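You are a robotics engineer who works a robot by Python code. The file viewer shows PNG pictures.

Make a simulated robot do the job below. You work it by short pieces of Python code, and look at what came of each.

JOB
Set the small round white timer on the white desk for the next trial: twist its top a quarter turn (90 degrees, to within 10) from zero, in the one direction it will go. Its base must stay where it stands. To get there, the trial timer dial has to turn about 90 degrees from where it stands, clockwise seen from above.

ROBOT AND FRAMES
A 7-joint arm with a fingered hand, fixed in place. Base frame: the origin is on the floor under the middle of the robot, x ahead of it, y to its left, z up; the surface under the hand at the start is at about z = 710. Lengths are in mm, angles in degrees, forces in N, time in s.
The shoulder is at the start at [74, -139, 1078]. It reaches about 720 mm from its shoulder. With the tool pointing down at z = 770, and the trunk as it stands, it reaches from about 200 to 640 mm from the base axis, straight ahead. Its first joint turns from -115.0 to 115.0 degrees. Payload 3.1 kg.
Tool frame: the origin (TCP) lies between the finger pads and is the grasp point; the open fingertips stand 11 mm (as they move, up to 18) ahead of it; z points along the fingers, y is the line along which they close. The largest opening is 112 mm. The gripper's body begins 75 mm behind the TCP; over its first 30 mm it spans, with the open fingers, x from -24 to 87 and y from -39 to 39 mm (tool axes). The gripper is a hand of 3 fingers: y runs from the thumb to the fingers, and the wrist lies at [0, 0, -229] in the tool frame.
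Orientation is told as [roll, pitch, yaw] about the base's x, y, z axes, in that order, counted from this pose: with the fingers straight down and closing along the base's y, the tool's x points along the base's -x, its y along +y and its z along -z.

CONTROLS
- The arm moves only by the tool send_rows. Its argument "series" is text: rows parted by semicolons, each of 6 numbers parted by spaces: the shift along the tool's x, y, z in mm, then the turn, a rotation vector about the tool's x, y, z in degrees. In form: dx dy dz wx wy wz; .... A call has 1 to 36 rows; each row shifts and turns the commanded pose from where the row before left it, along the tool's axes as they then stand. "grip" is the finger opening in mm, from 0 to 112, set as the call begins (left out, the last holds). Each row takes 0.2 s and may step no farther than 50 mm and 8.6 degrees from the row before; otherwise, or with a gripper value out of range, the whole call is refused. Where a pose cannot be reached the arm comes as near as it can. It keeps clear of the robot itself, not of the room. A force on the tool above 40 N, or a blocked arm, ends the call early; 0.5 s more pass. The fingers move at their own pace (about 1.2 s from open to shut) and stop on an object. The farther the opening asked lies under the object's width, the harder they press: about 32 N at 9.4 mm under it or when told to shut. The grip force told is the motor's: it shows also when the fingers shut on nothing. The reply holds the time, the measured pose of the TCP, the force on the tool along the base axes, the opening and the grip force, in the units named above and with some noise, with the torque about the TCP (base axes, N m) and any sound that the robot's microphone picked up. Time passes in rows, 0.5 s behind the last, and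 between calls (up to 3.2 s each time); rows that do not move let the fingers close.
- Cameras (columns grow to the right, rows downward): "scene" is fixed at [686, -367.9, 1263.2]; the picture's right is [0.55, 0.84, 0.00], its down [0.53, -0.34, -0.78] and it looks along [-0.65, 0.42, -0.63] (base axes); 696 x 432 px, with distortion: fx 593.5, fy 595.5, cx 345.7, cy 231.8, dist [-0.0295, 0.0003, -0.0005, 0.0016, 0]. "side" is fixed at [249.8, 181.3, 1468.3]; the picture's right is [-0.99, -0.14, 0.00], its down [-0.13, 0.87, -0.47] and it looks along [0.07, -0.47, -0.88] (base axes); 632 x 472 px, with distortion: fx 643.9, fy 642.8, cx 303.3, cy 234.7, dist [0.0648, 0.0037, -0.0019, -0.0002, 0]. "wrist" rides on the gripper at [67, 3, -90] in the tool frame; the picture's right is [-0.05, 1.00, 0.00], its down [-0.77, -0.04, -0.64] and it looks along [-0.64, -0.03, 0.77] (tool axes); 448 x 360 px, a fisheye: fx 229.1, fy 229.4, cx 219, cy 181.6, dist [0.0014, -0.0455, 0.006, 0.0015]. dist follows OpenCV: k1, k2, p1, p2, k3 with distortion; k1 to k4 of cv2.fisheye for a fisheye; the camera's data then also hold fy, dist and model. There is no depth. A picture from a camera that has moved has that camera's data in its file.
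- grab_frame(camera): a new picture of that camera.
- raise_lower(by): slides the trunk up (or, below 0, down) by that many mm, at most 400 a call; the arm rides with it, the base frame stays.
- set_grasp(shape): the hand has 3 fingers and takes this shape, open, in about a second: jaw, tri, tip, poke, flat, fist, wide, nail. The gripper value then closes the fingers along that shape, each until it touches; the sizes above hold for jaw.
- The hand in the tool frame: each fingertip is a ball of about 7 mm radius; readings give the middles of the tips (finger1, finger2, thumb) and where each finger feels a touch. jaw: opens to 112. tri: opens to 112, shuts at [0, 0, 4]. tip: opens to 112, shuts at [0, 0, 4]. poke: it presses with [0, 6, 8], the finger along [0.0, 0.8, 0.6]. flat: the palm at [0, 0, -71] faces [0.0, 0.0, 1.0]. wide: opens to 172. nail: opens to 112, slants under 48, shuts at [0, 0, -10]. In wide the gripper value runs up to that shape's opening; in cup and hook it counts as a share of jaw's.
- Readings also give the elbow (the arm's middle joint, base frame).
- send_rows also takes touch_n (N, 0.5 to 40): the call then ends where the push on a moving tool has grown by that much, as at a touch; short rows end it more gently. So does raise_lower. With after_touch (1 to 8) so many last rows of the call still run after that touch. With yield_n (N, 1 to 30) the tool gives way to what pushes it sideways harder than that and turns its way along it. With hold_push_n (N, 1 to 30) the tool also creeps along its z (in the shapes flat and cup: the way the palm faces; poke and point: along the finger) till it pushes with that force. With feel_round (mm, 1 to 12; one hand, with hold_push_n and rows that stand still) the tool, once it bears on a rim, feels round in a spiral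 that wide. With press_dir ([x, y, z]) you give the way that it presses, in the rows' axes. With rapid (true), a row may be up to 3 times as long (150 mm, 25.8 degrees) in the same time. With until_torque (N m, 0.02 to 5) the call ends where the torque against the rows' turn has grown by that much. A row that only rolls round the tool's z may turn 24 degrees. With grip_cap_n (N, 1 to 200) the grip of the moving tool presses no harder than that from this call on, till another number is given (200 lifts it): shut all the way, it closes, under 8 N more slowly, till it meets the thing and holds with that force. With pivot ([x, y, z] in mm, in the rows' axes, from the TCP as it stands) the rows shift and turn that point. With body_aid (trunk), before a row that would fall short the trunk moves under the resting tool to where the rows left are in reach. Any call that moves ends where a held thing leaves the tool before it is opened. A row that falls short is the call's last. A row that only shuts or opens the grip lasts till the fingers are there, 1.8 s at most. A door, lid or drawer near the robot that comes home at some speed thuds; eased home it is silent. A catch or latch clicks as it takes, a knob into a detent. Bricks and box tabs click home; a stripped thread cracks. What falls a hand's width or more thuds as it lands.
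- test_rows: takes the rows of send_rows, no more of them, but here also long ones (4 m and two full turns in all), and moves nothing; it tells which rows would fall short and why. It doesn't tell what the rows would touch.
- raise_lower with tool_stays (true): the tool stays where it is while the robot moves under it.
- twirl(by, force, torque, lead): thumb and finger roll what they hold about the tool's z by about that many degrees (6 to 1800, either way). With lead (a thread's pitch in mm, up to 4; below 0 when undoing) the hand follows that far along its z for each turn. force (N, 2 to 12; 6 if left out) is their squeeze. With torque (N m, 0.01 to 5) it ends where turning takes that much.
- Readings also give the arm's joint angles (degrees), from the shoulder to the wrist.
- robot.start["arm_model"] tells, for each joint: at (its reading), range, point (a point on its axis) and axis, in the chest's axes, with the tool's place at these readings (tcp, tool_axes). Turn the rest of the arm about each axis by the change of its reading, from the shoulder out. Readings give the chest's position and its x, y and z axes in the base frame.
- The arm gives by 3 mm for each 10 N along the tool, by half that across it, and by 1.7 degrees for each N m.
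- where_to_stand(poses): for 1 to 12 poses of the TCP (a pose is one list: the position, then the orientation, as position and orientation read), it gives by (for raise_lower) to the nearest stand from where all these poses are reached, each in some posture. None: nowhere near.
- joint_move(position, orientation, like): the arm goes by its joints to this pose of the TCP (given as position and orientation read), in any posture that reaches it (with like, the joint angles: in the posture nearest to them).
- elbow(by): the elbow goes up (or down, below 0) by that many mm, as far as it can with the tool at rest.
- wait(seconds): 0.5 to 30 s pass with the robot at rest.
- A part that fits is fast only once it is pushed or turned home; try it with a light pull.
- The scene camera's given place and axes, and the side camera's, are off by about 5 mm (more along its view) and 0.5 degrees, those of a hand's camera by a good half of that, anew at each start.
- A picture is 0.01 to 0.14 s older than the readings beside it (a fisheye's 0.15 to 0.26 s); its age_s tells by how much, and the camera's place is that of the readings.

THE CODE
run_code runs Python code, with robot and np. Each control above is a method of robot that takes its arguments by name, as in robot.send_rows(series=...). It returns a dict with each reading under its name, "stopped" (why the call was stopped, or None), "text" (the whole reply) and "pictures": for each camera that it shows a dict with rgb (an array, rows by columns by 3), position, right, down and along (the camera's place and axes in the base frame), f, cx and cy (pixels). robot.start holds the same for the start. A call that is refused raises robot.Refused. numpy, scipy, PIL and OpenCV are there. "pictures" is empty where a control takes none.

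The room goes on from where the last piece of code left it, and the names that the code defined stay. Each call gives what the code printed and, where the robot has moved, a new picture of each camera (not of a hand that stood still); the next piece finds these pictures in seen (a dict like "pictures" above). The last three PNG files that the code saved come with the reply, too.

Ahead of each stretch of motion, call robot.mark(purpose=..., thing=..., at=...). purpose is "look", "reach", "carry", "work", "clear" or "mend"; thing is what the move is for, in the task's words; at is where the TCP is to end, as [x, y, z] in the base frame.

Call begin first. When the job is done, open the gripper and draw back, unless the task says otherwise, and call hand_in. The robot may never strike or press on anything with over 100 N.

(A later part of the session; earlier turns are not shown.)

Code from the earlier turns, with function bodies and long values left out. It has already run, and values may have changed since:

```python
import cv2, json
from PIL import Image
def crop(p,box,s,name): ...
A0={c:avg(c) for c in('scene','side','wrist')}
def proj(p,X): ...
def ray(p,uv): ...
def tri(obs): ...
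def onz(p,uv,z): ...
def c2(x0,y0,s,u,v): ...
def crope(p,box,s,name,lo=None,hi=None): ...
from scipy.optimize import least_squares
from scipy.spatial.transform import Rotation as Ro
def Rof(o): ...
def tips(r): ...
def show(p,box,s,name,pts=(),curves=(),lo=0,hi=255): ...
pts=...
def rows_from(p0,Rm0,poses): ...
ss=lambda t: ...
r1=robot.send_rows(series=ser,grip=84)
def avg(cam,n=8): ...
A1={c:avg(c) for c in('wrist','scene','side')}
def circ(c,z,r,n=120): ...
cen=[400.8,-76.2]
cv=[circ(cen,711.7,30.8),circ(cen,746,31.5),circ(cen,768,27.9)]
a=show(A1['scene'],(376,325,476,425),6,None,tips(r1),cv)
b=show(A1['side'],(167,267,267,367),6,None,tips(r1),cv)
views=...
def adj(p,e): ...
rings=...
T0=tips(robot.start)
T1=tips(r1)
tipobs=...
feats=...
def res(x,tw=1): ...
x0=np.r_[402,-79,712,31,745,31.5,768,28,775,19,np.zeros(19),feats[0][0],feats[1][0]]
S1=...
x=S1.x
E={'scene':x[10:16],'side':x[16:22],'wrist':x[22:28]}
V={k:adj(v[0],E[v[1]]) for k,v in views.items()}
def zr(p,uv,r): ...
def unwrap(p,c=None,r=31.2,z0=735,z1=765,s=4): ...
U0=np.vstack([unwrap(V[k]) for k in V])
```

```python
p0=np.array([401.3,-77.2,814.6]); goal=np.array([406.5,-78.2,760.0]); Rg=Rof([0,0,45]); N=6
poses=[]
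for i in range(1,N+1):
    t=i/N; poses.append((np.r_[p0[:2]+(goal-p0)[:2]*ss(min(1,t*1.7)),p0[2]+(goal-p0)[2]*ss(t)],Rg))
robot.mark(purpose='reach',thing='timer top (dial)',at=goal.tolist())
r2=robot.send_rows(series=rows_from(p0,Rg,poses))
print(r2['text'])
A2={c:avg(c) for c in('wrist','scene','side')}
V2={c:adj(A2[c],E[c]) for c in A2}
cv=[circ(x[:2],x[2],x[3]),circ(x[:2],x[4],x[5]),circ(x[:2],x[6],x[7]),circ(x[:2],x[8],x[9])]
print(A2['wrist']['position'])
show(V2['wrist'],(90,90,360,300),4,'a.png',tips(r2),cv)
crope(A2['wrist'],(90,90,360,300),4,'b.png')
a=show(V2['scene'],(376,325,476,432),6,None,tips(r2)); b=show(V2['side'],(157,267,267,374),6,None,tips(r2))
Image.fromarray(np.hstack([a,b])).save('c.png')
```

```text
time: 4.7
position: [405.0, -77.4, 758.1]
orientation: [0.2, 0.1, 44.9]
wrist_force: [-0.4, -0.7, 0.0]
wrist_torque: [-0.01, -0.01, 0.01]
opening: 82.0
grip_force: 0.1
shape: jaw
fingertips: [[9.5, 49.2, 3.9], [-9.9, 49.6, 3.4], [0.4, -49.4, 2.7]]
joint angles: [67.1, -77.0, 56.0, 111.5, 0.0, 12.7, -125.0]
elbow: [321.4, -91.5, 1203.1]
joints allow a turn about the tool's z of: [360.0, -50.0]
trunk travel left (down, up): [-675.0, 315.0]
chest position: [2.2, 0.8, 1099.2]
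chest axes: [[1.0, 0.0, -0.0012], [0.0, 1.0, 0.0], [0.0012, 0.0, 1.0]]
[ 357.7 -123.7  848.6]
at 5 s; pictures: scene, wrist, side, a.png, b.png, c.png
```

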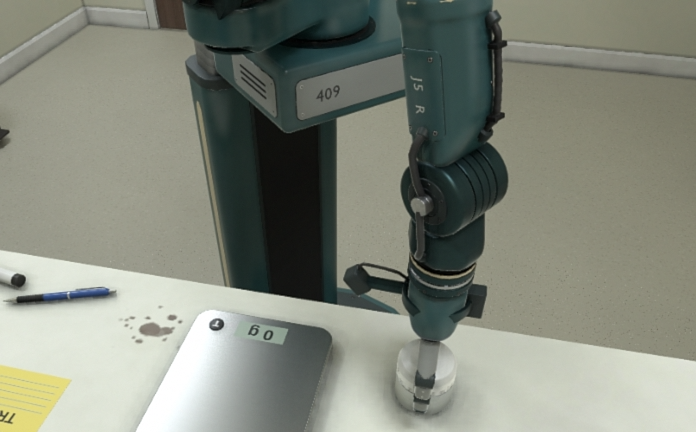

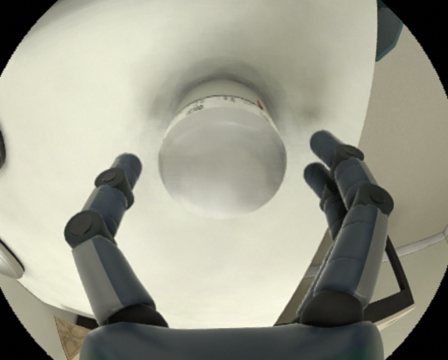

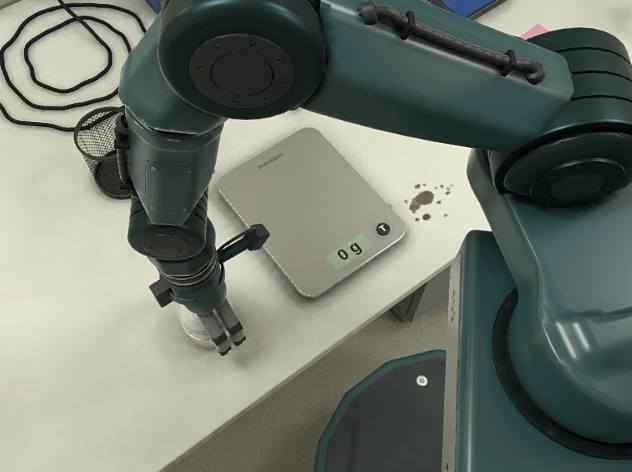

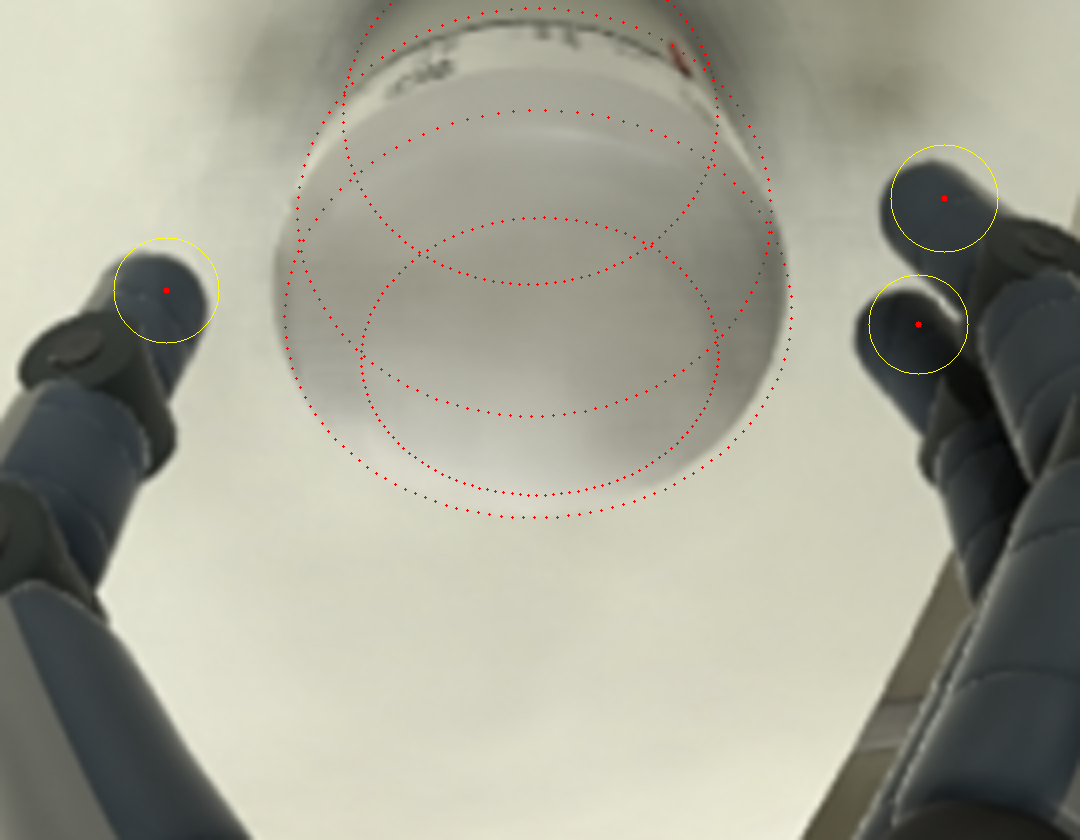

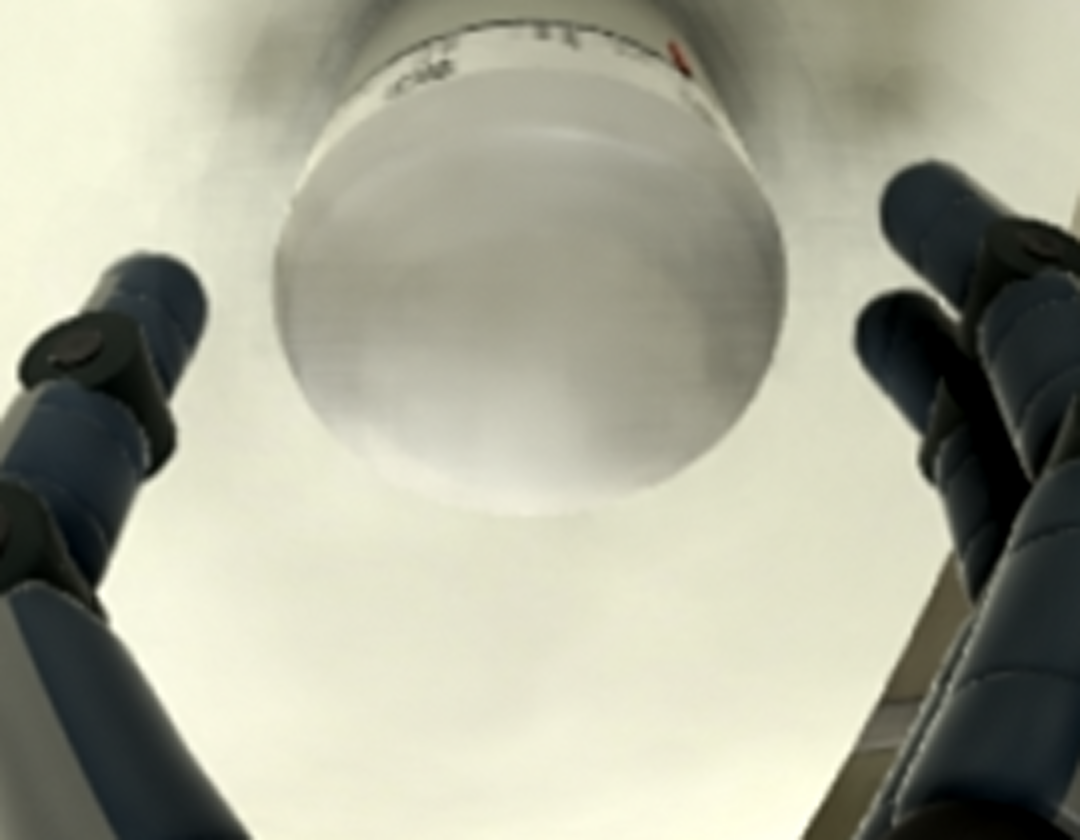

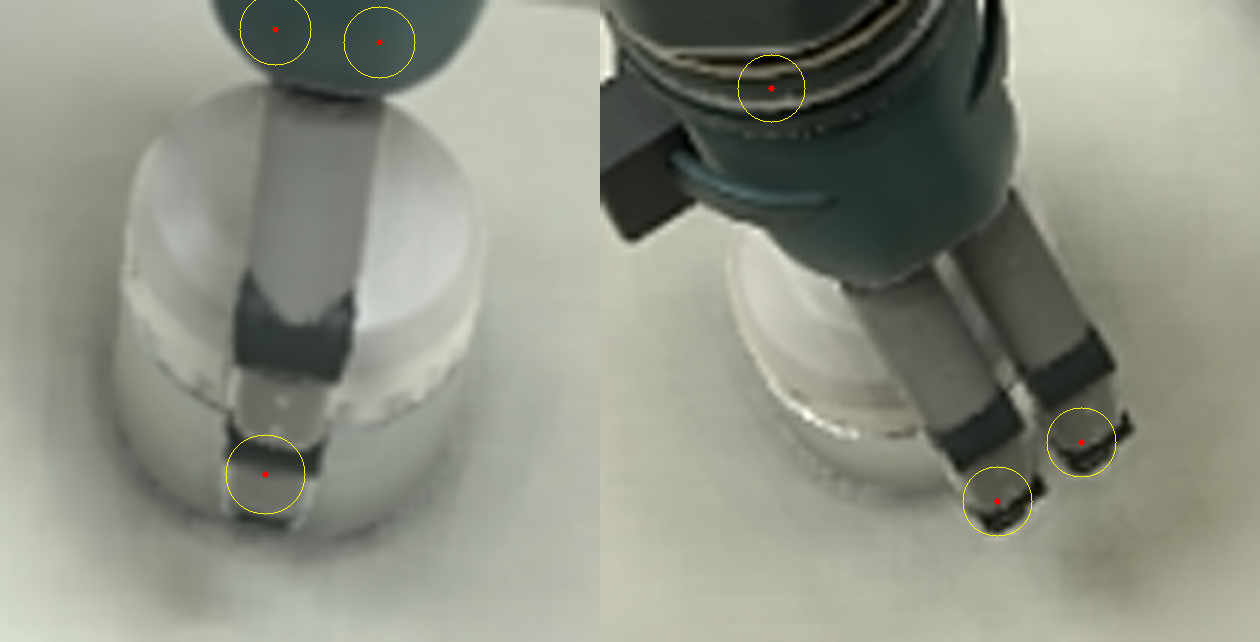

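```python
def fit_tool(p,ringpx,tippx,ft):
    # camera in the tool frame, corrected on the fingertips
    q=dict(p)
    Rw=Rof(robot.start['orientation']);w=robot.start['pictures']['wrist']
    q['position']=np.array([67,3,-90.])
    for k in('right','down','along'): q[k]=Rw.T@w[k]
    def rs(y):
        c=adj(q,y[3:9]);o=[]
        for k,(dz,r) in dict(seam=(0,31.2),band=(15.3,31.0),sh=(22.9,28.2)).items():
            if k in ringpx:
                X=onz(c,ringpx[k],y[2]-dz);o+=list((np.linalg.norm(X[:,:2]-y[:2],axis=1)-r)/0.4)
        for X,uv in zip(ft,tippx): o+=list((proj(c,X)[0]-uv)/1.0)
        o+=list((y[3:6]-E['wrist'][:3])/1.5)+list((y[6:9]-E['wrist'][3:])/0.25)
        return o
    s=least_squares(rs,np.r_[0,0,13,E['wrist']]);print(s.x.round(2),s.fun.std().round(2),np.sqrt(np.diag(np.linalg.inv(s.jac.T@s.jac)))[:3].round(2));return s.x
f=lambda L:[c2(90,90,4,*q) for q in L]
fit_tool(A2['wrist'],dict(seam=f([(360,85),(410,48),(470,27),(530,21),(600,28),(660,52)]),band=f([(310,185),(370,118),(450,79),(530,68),(620,80),(700,123),(750,180),(273,280),(786,280)]),
 sh=f([(300,385),(370,465),(450,503),(530,515),(620,498),(700,455),(760,385)])),
 [c2(100,40,4,893,413),c2(100,40,4,865,538),c2(100,40,4,115,505)],np.array(r2['fingertips']));
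U2=np.vstack([unwrap(V2['wrist'],c=[407.8,-78.1]),unwrap(V2['scene'])]); Image.fromarray(U2).save('a.png')
```

```text
[-1.75 -1.07 16.26 -2.88  1.82  3.46  0.39 -0.09  0.08] 0.58 [0.5  0.37 0.66]
at 5 s; pictures: a.png
```

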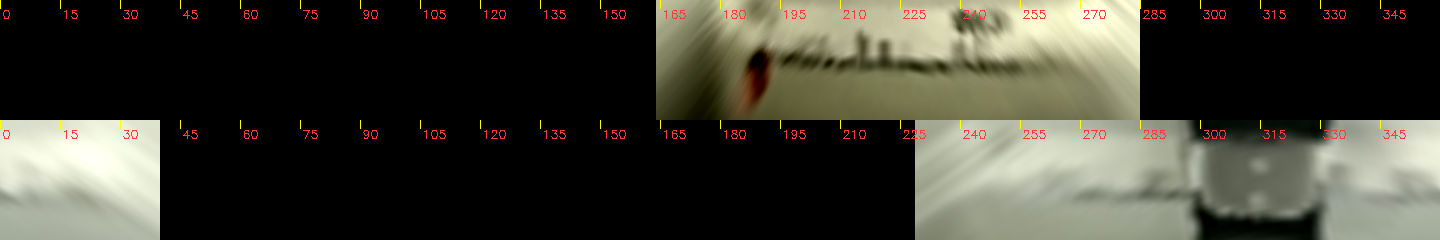

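```python
robot.mark(purpose='reach',thing='timer top (dial)',at=[408,-77.8,758])
r3=robot.send_rows(series='-1.4 -0.4 0.7 0 0 0; 0 0 0 0 0 0; 0 0 0 0 0 0; 0 0 0 0 0 0',grip=50)
print(r3['text'])
A3={c:avg(c,5) for c in('wrist','scene','side')}
crope(A3['wrist'],(90,60,360,270),4,'a.png')
a=show(A3['scene'],(376,325,476,432),6,None); b=show(A3['side'],(157,267,267,374),6,None)
Image.fromarray(np.hstack([a,b])).save('b.png')
```

```text
time: 6.0
position: [405.9, -76.5, 757.2]
orientation: [0.1, 0.2, 45.0]
wrist_force: [-0.4, -0.5, -0.3]
mean force: [-0.23, 0.09, 0.0]
wrist_torque: [0.01, 0.01, 0.01]
opening: 53.7
grip_force: 21.2
shape: jaw
fingertips: [[10.4, 31.3, 4.3], [-10.7, 30.8, 4.3], [0.0, -36.6, 3.8]]
touch: [[7.9, 27.2, 3.9], [-9.4, 27.4, 3.4], [0.2, -32.9, 4.1]]
joint angles: [66.9, -76.9, 56.4, 111.2, -0.1, 12.6, -124.8]
elbow: [326.0, -92.1, 1200.8]
joints allow a turn about the tool's z of: [360.0, -50.0]
trunk travel left (down, up): [-675.0, 315.0]
chest position: [2.2, 0.8, 1099.1]
chest axes: [[1.0, 0.0, -0.0012], [0.0, 1.0, 0.0], [0.0012, 0.0, 1.0]]
at 6 s; pictures: scene, wrist, side, a.png, b.png
```

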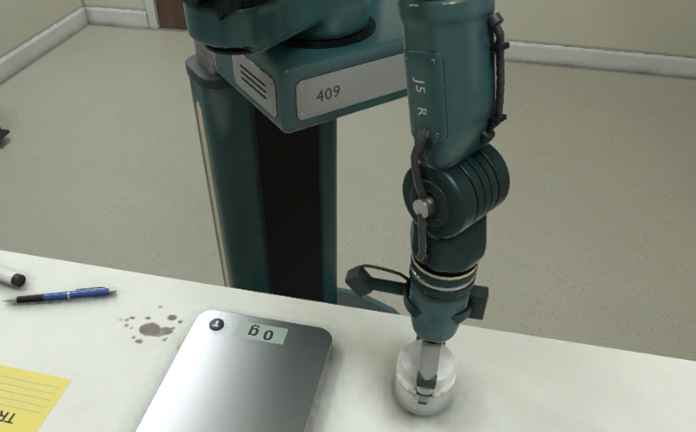

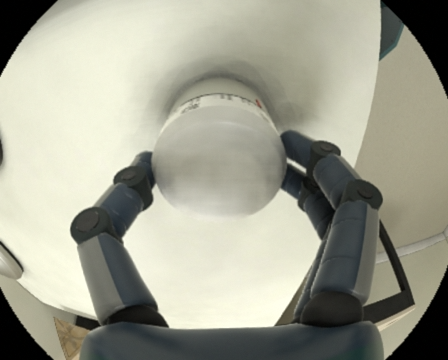

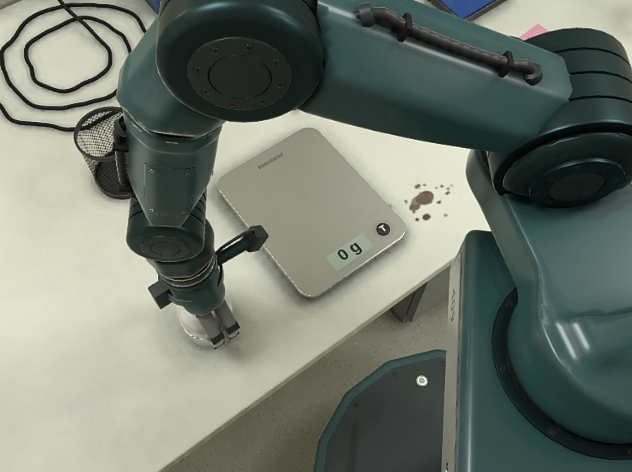

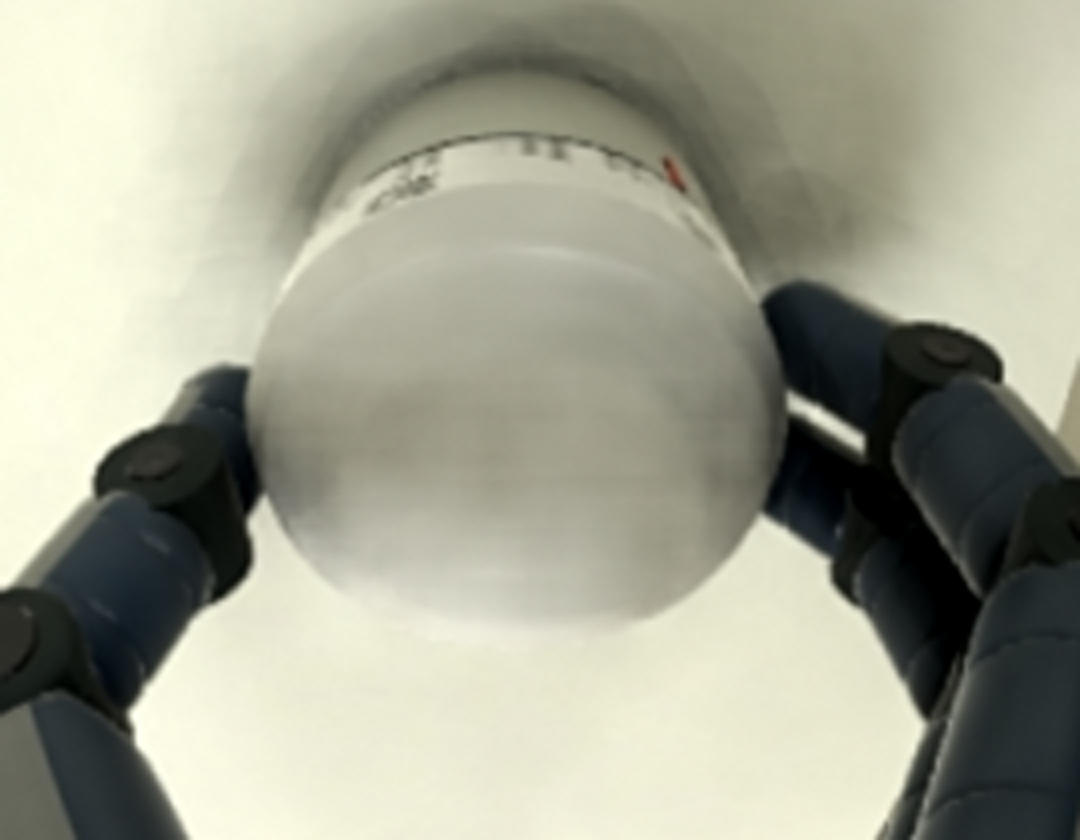

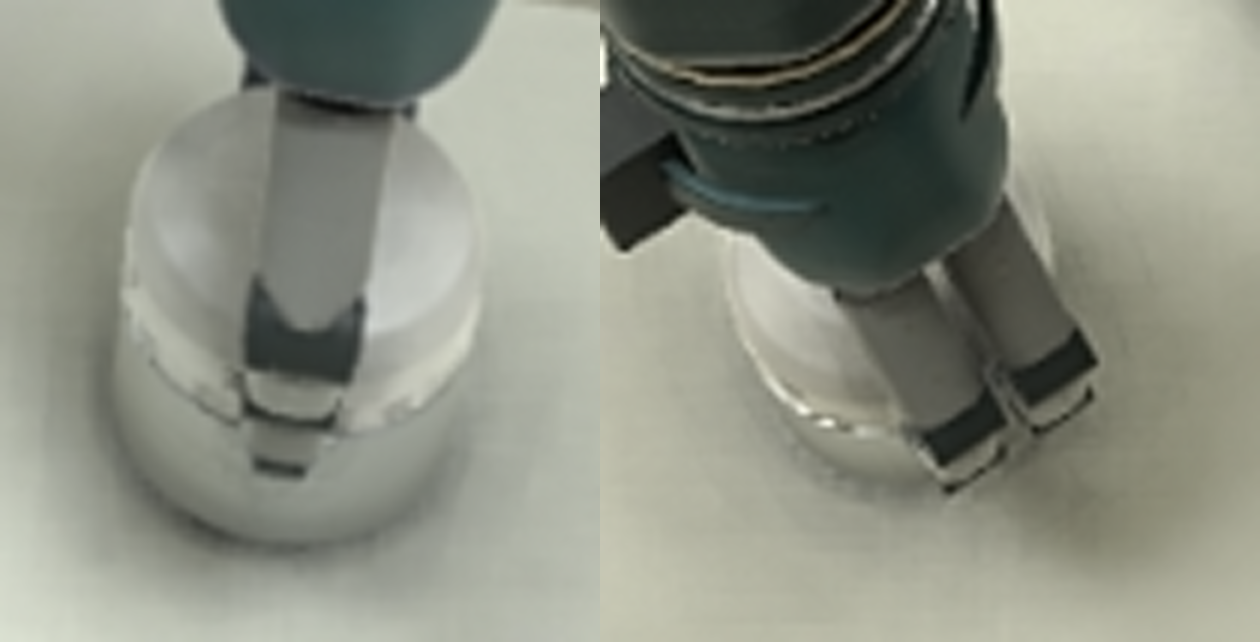

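```python
robot.mark(purpose='work',thing='timer top (dial)',at=[407,-77.5,756])
rows=['0 0 0 0 0 0']*5+['0 0 0 0 0 %g'%a for a in(2,4,6,6,4,2)]
r4=robot.send_rows(series='; '.join(rows),grip=45,hold_push_n=12,pivot=[-0.3,-1.4,0],until_torque=0.5)
print(r4['text'])
A4={c:avg(c,5) for c in('wrist','scene','side')}
crope(A4['wrist'],(90,60,360,270),4,'a.png')
a=show(A4['scene'],(376,325,476,432),6,None); b=show(A4['side'],(157,267,267,374),6,None)
Image.fromarray(np.hstack([a,b])).save('b.png')
Image.fromarray(np.vstack([unwrap(adj(A['wrist'],E['wrist']),c=[407.8,-78.1]) for A in(A3,A4)]+[unwrap(adj(A['scene'],E['scene'])) for A in(A0,A4)])).save('c.png')
```

```text
time: 8.9
position: [407.7, -77.6, 756.3]
orientation: [0.0, 0.0, 21.2]
wrist_force: [1.6, -0.6, 12.2]
wrist_torque: [0.07, 0.01, 0.02]
opening: 53.1
grip_force: 27.3
shape: jaw
fingertips: [[10.4, 31.3, 4.3], [-10.1, 30.1, 3.7], [-0.5, -36.2, 2.1]]
touch: [[8.1, 27.4, 3.8], [-9.0, 26.8, 3.7], [-0.4, -32.6, 2.7]]
joint angles: [64.8, -74.6, 56.4, 112.3, 0.0, 11.3, -101.3]
elbow: [334.7, -86.8, 1203.8]
joints allow a turn about the tool's z of: [360.0, -70.0]
trunk travel left (down, up): [-675.0, 315.0]
chest position: [0.5, 0.2, 1099.2]
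chest axes: [[1.0, 0.0, -0.0003], [0.0, 1.0, -0.0002], [0.0003, 0.0002, 1.0]]
at 9 s; pictures: scene, wrist, side, a.png, b.png, c.png
```

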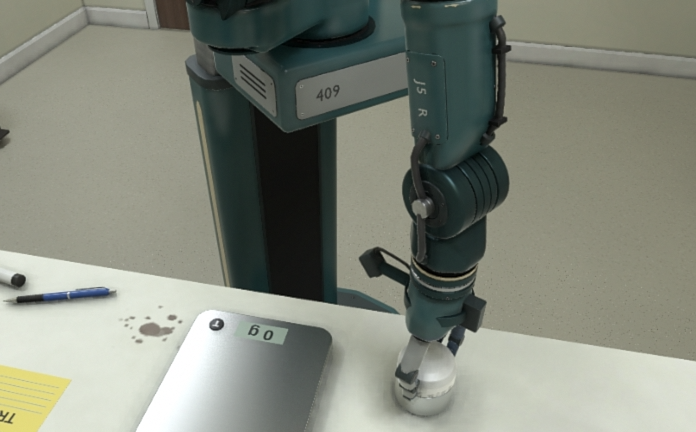

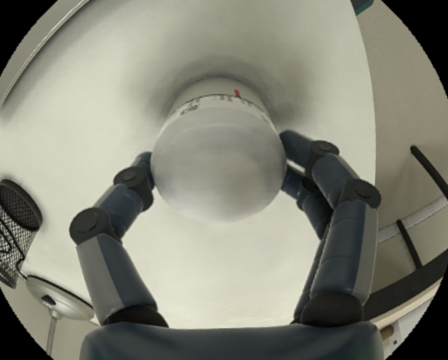

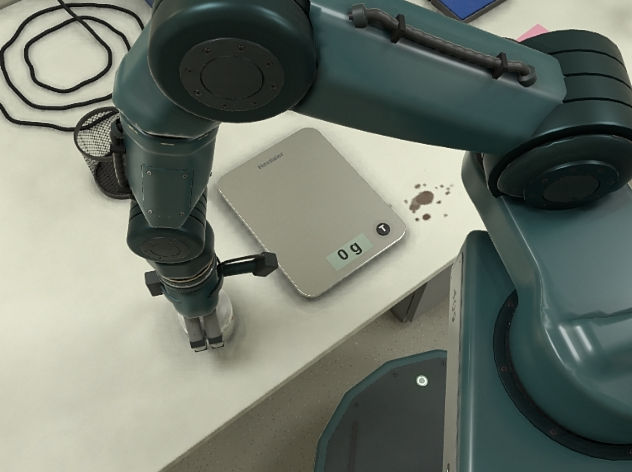

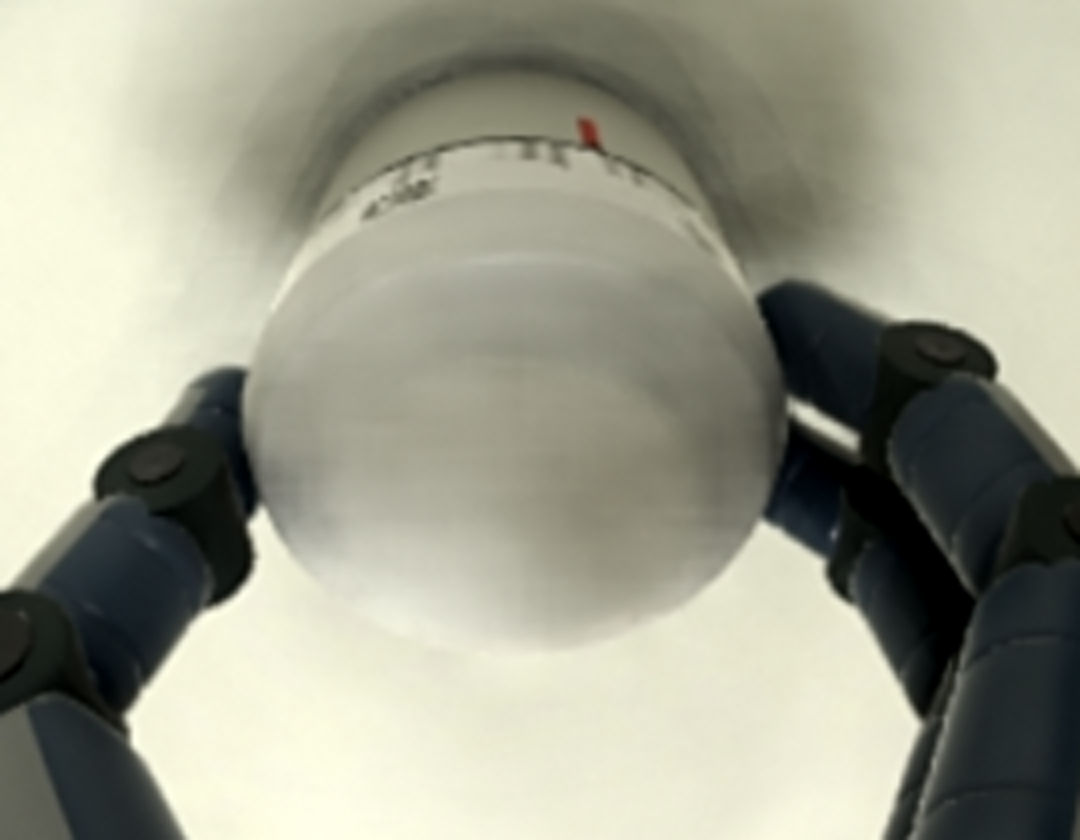

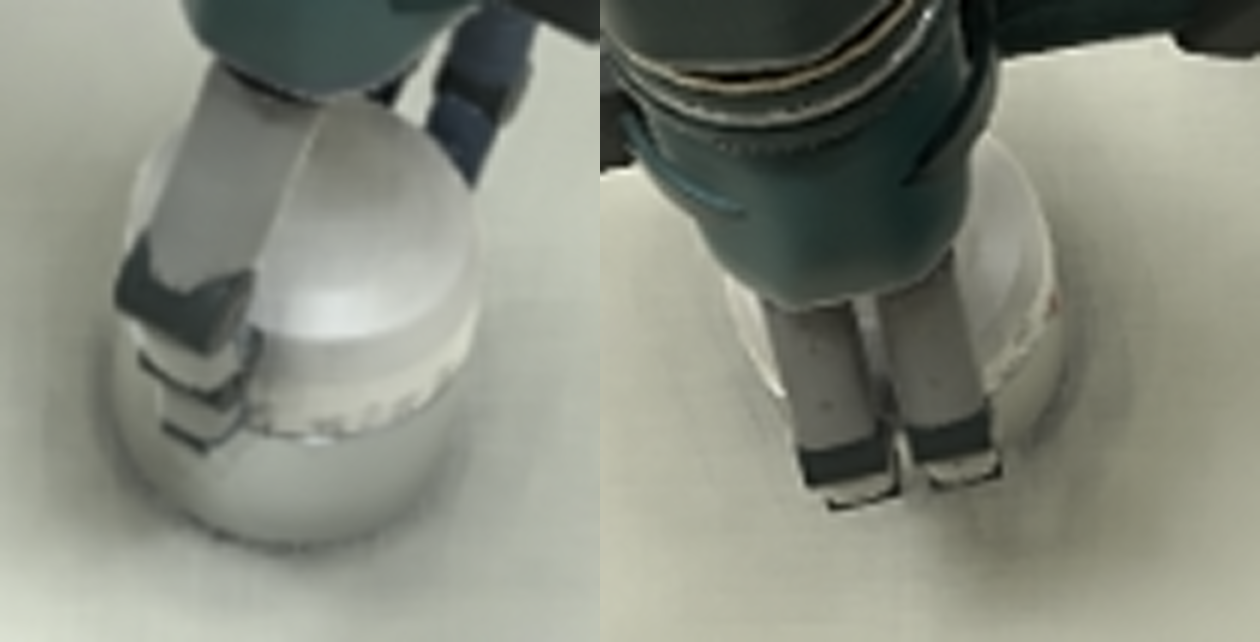

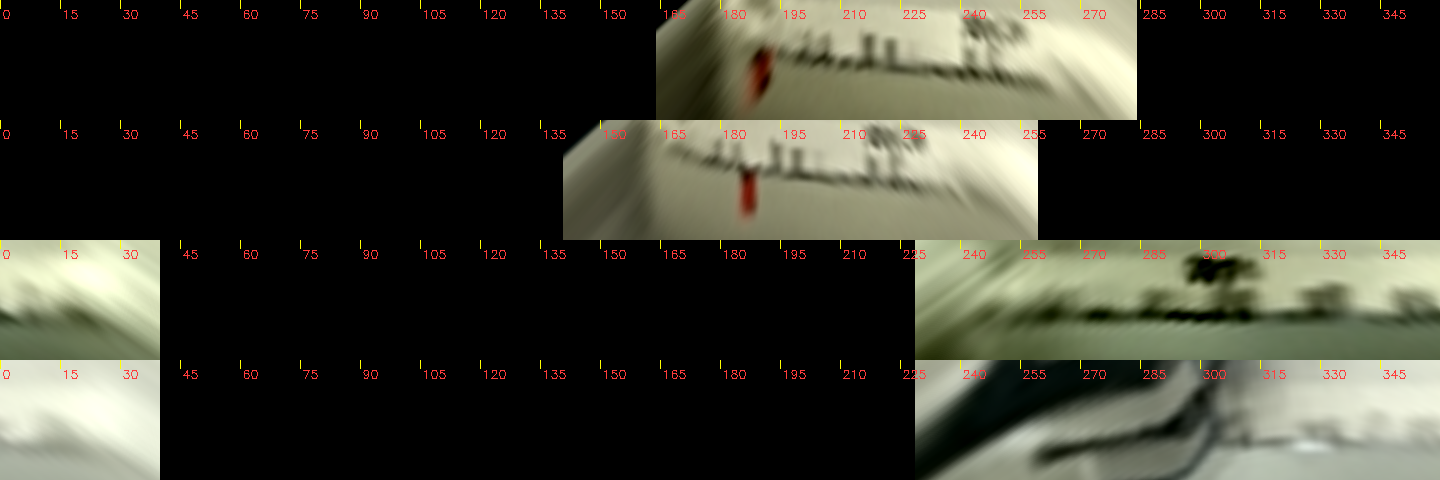

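```python
robot.mark(purpose='work',thing='timer top (dial)',at=[407,-77,756])
rows=['0 0 0 0 0 %g'%a for a in(2.5,5,7,7.5,7.5,7.5,7.5,7.5,7,5,3)]
r5=robot.send_rows(series='; '.join(rows),hold_push_n=12,pivot=[-0.3,-1.4,0],until_torque=0.5)
print(r5['text'])
A5={c:avg(c,5) for c in('wrist','scene','side')}
crope(A5['wrist'],(90,60,360,270),4,'a.png')
a=show(A5['scene'],(376,325,476,432),6,None); b=show(A5['side'],(157,267,267,374),6,None)
Image.fromarray(np.hstack([a,b])).save('b.png')
Image.fromarray(np.vstack([unwrap(adj(A['wrist'],E['wrist']),c=[407.3,-78.1]) for A in(A3,A5)]+[unwrap(adj(A['scene'],E['scene'])) for A in(A0,A5)]+[unwrap(adj(A['side'],E['side'])) for A in(A0,A5)])).save('c.png')
```

```text
time: 11.5
position: [410.2, -77.7, 756.2]
orientation: [0.3, 0.0, -45.7]
wrist_force: [2.5, -3.9, 13.0]
wrist_torque: [0.0, 0.0, 0.04]
opening: 53.1
grip_force: 27.3
shape: jaw
fingertips: [[9.8, 29.5, 3.7], [-10.1, 30.1, 3.7], [0.9, -38.4, 3.2]]
touch: [[8.2, 26.6, 3.6], [-8.8, 26.3, 4.3], [-0.2, -34.6, 3.2]]
joint angles: [58.6, -67.2, 55.4, 116.4, 1.5, 8.0, -37.2]
elbow: [342.8, -86.6, 1203.8]
joints allow a turn about the tool's z of: [360.0, -140.0]
trunk travel left (down, up): [-675.0, 315.0]
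chest position: [-0.1, -0.2, 1099.4]
chest axes: [[1.0, -0.0001, -0.0003], [0.0001, 1.0, 0.0003], [0.0003, -0.0003, 1.0]]
at 11 s; pictures: scene, wrist, side, a.png, b.png, c.png
```

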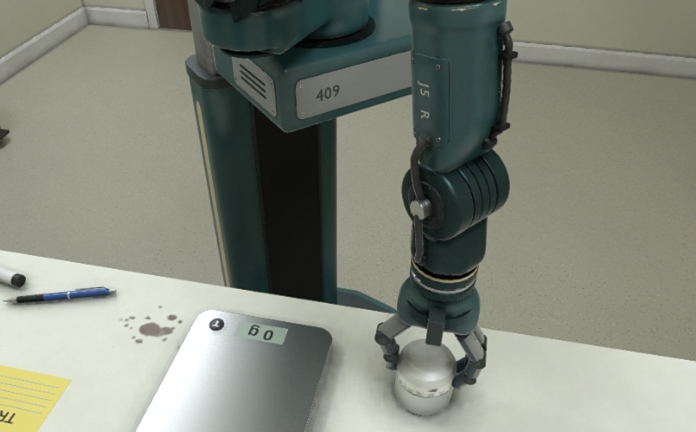

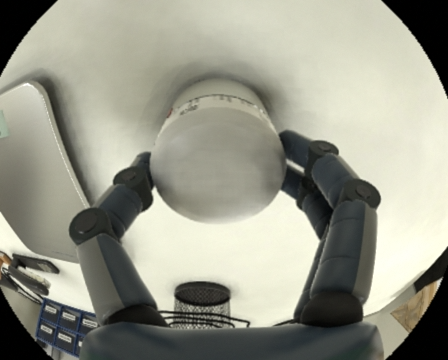

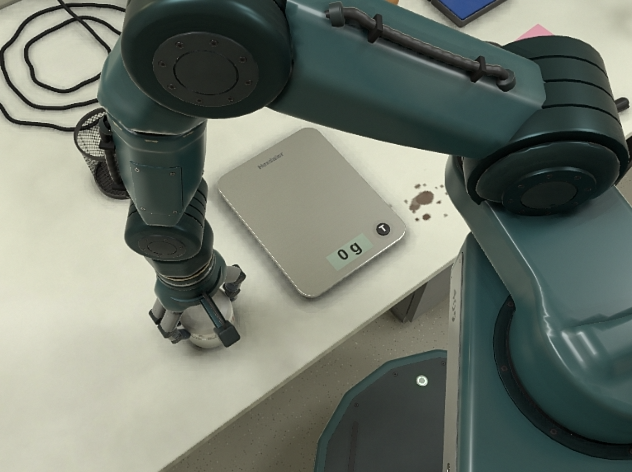

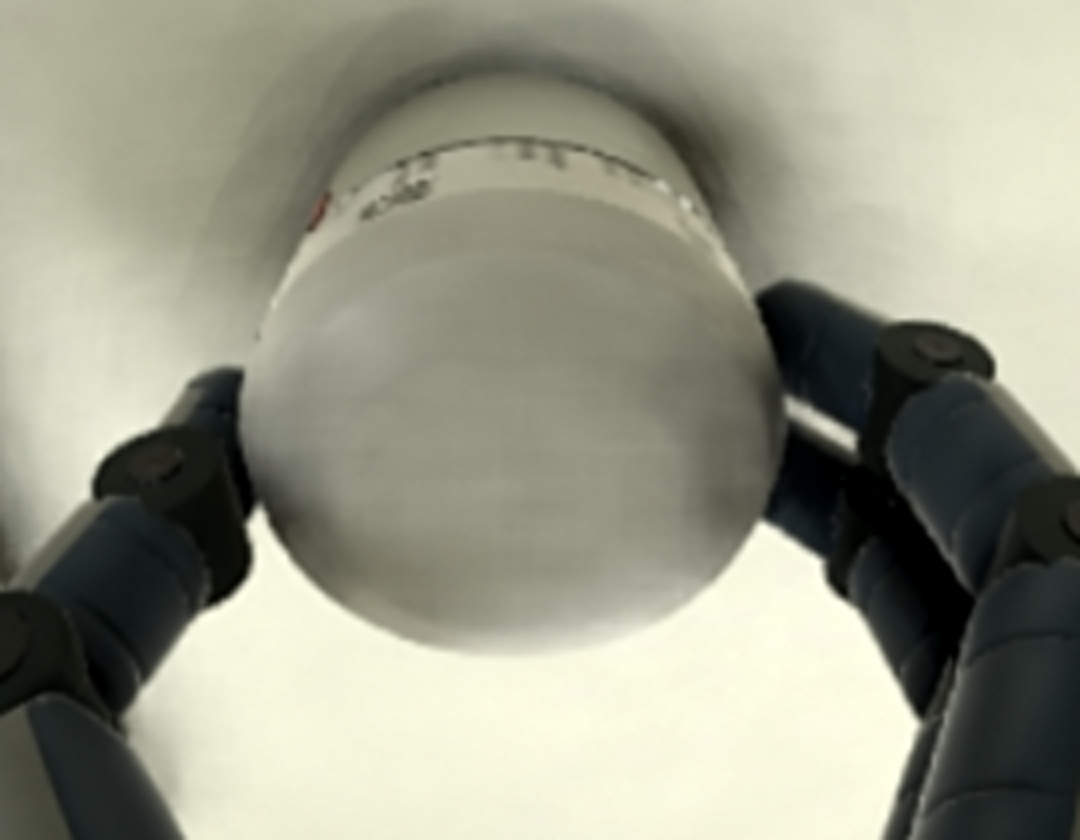

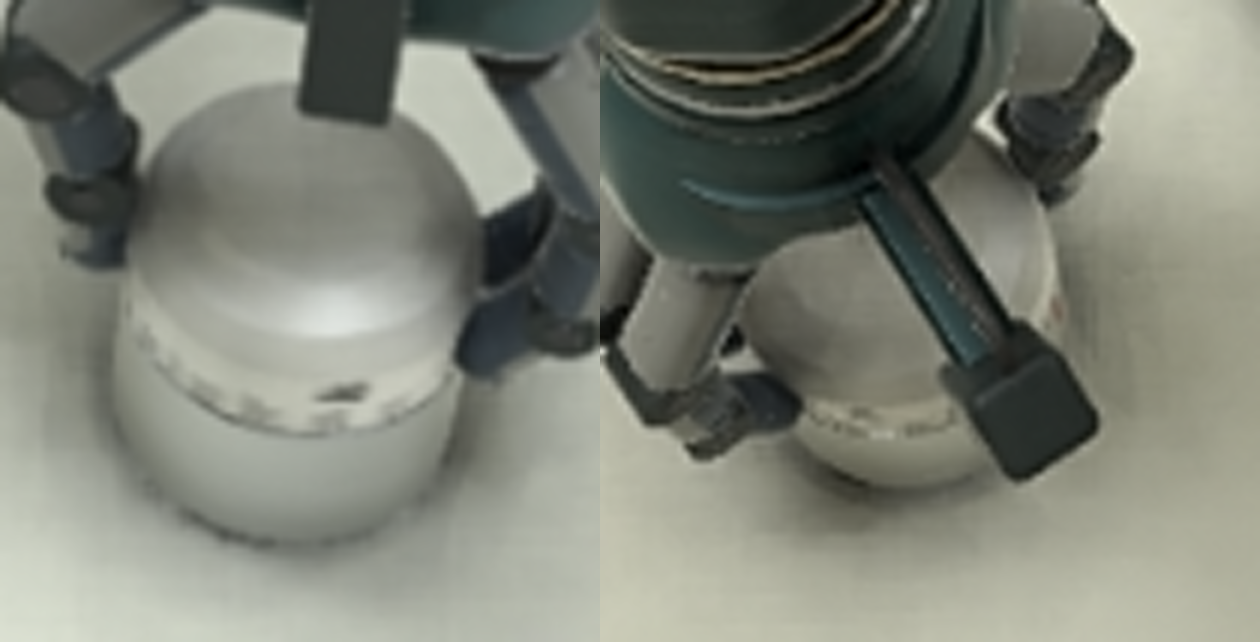

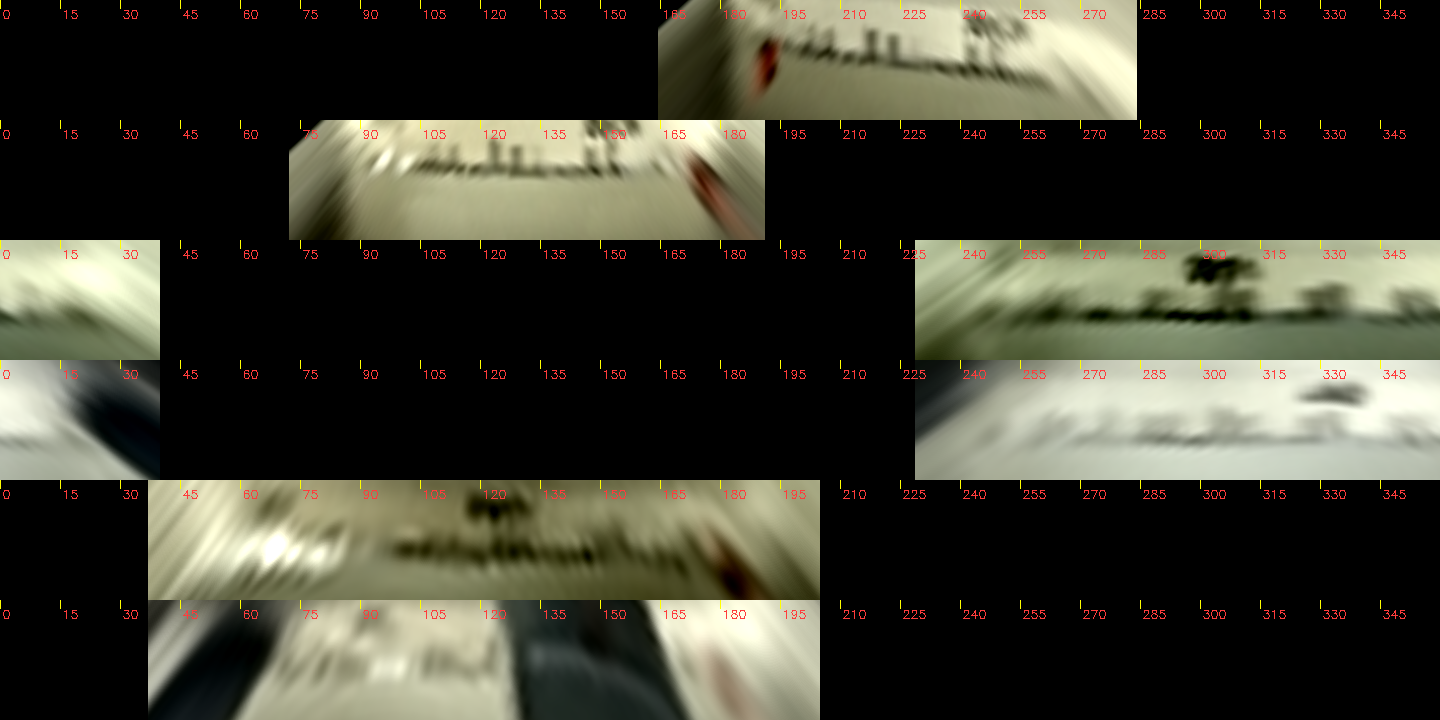

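```python
robot.mark(purpose='clear',thing='timer top (dial)',at=[410,-78,876])
rows=['0 0 %g 0 0 0'%a for a in(-1,-2,-4,-12,-24,-30,-26,-16,-7)]
r6=robot.send_rows(series='; '.join(rows),grip=90)
print(r6['text'])
A6={c:avg(c,8) for c in('wrist','scene','side')}
a=np.hstack([crope(A['scene'],(376,325,476,425),6,None,40,230) for A in(A0,A6)]); b=np.hstack([crope(A['side'],(157,267,257,367),6,None,40,230) for A in(A0,A6)])
Image.fromarray(np.vstack([a,b])).save('b.png')
Image.fromarray(np.vstack([unwrap(adj(A['wrist'],E['wrist'])) for A in(A1,A6)]+[unwrap(adj(A['scene'],E['scene'])) for A in(A0,A6)]+[unwrap(adj(A['side'],E['side'])) for A in(A0,A6)])).save('c.png')
```

```text
time: 13.6
position: [409.7, -78.0, 874.8]
orientation: [0.1, 0.2, -45.9]
wrist_force: [-0.4, -0.6, -0.1]
wrist_torque: [-0.01, 0.0, 0.0]
opening: 88.2
grip_force: 0.0
shape: jaw
fingertips: [[9.6, 51.5, 4.5], [-10.3, 51.2, 4.6], [0.0, -52.0, 3.1]]
joint angles: [58.1, -66.5, 28.4, 124.0, 0.4, 27.5, -36.3]
elbow: [276.6, -97.1, 1289.8]
joints allow a turn about the tool's z of: [220.0, -130.0]
trunk travel left (down, up): [-676.0, 314.0]
chest position: [1.4, -0.6, 1098.4]
chest axes: [[1.0, 0.0, -0.001], [0.0, 1.0, 0.0], [0.001, 0.0, 1.0]]
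at 14 s; pictures: scene, wrist, side, b.png, c.png
```

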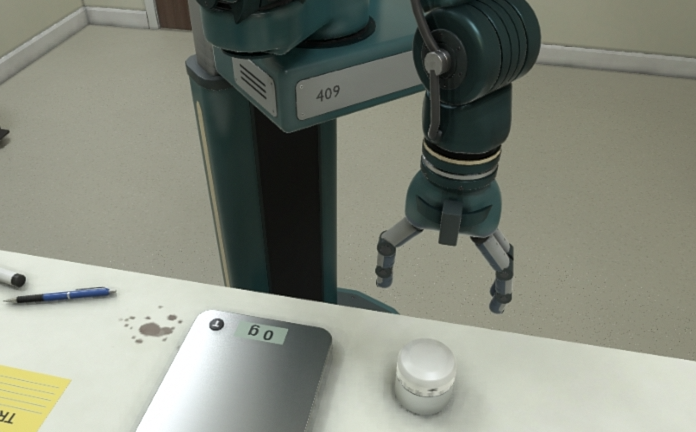

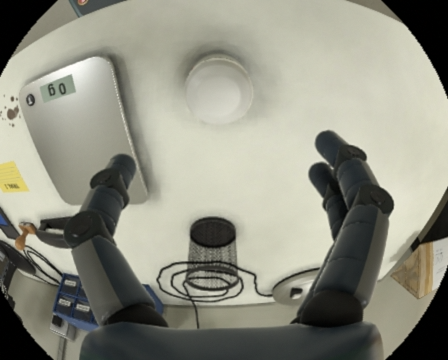

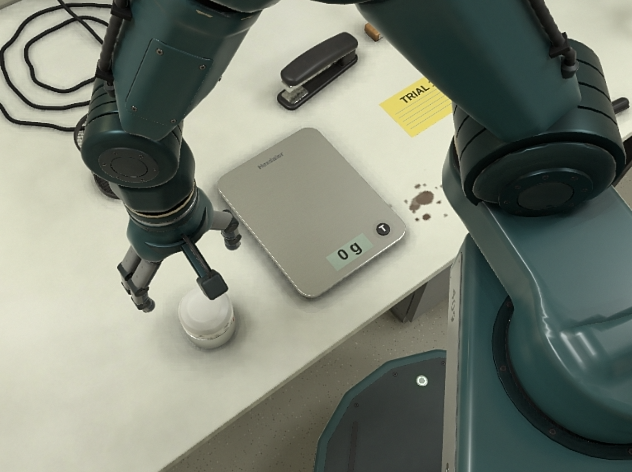

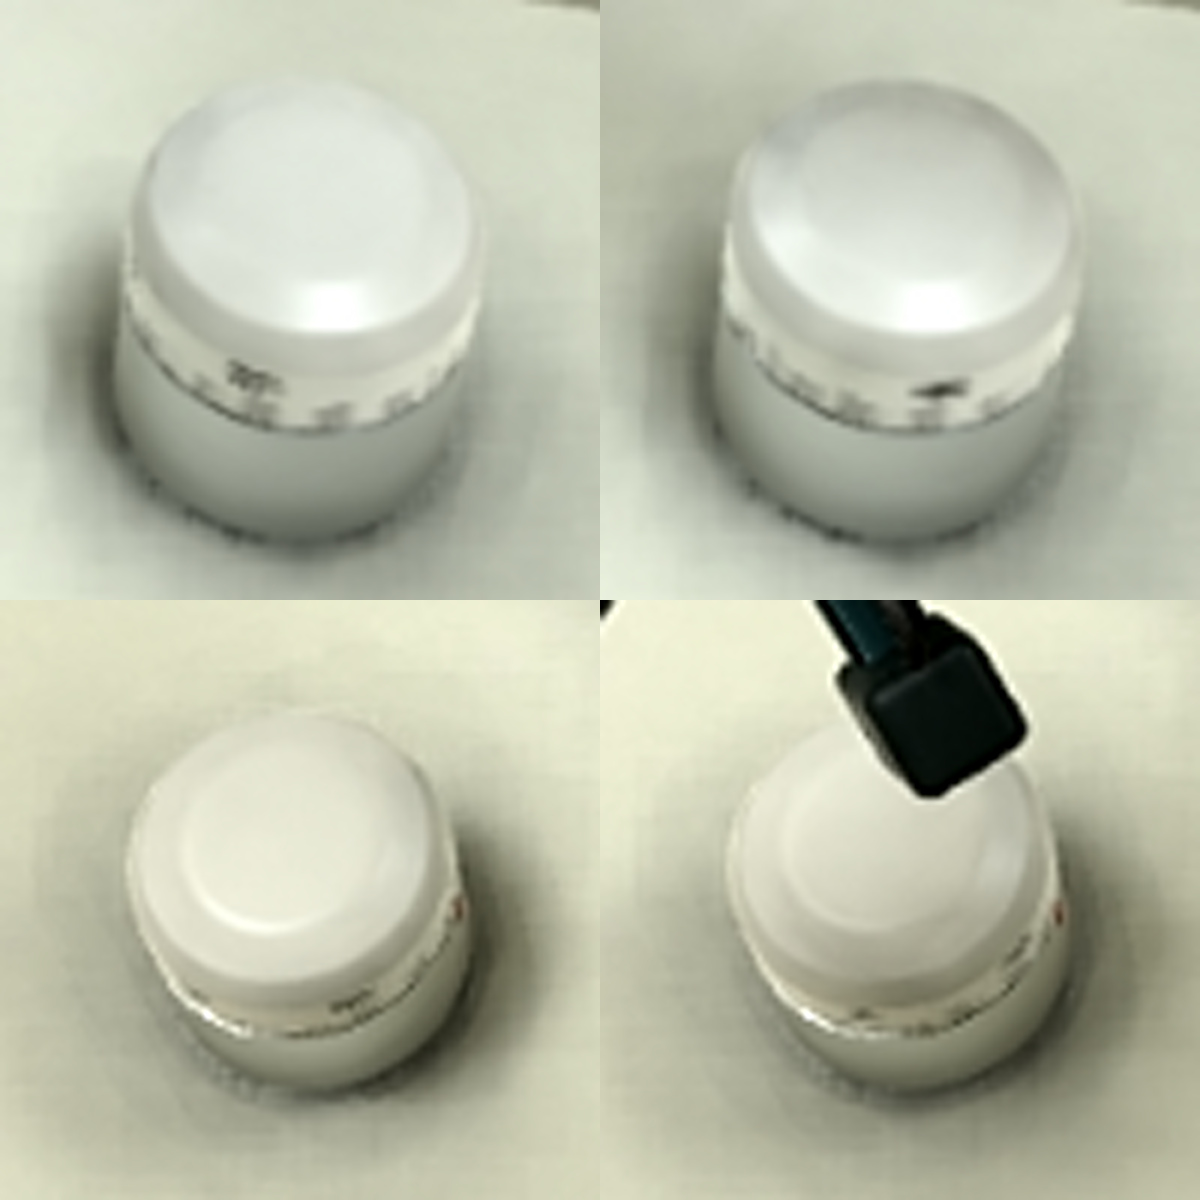

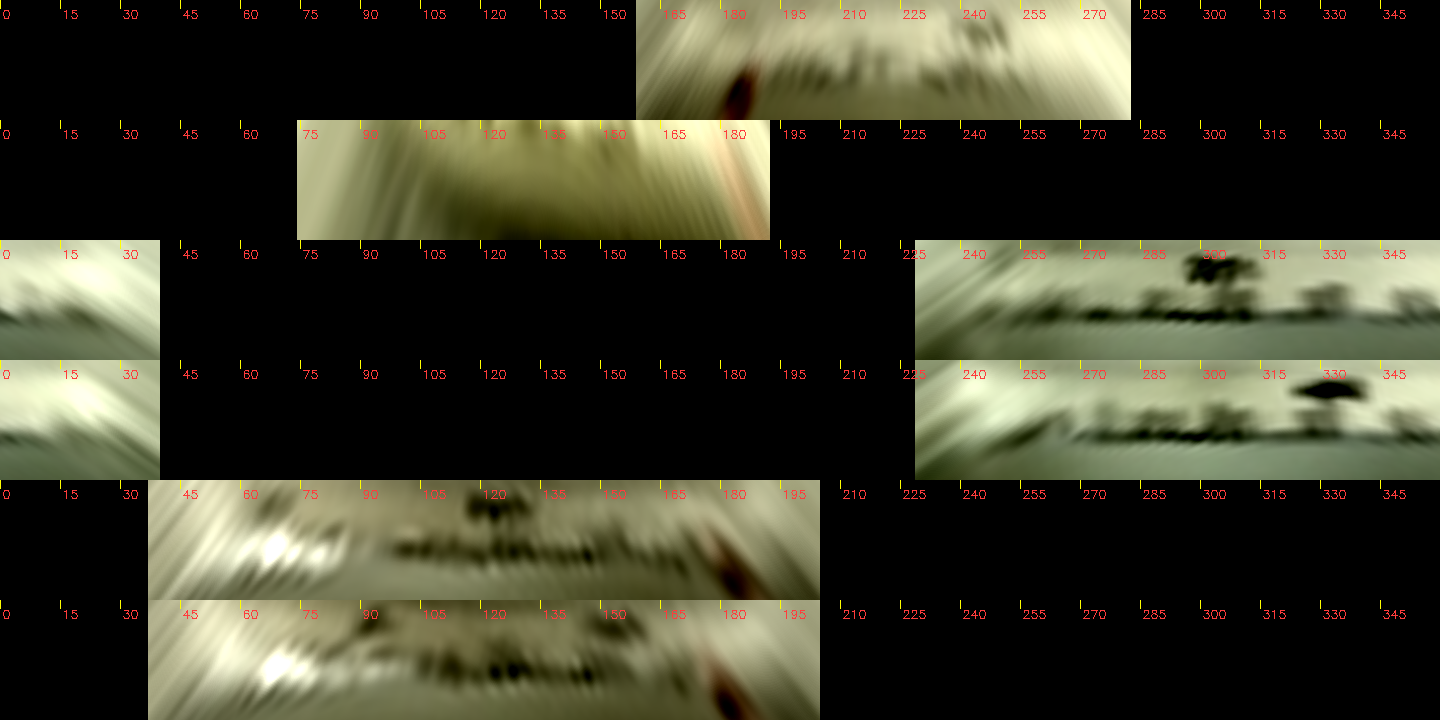

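Request:
hand_in()

```text
Handed in.
```

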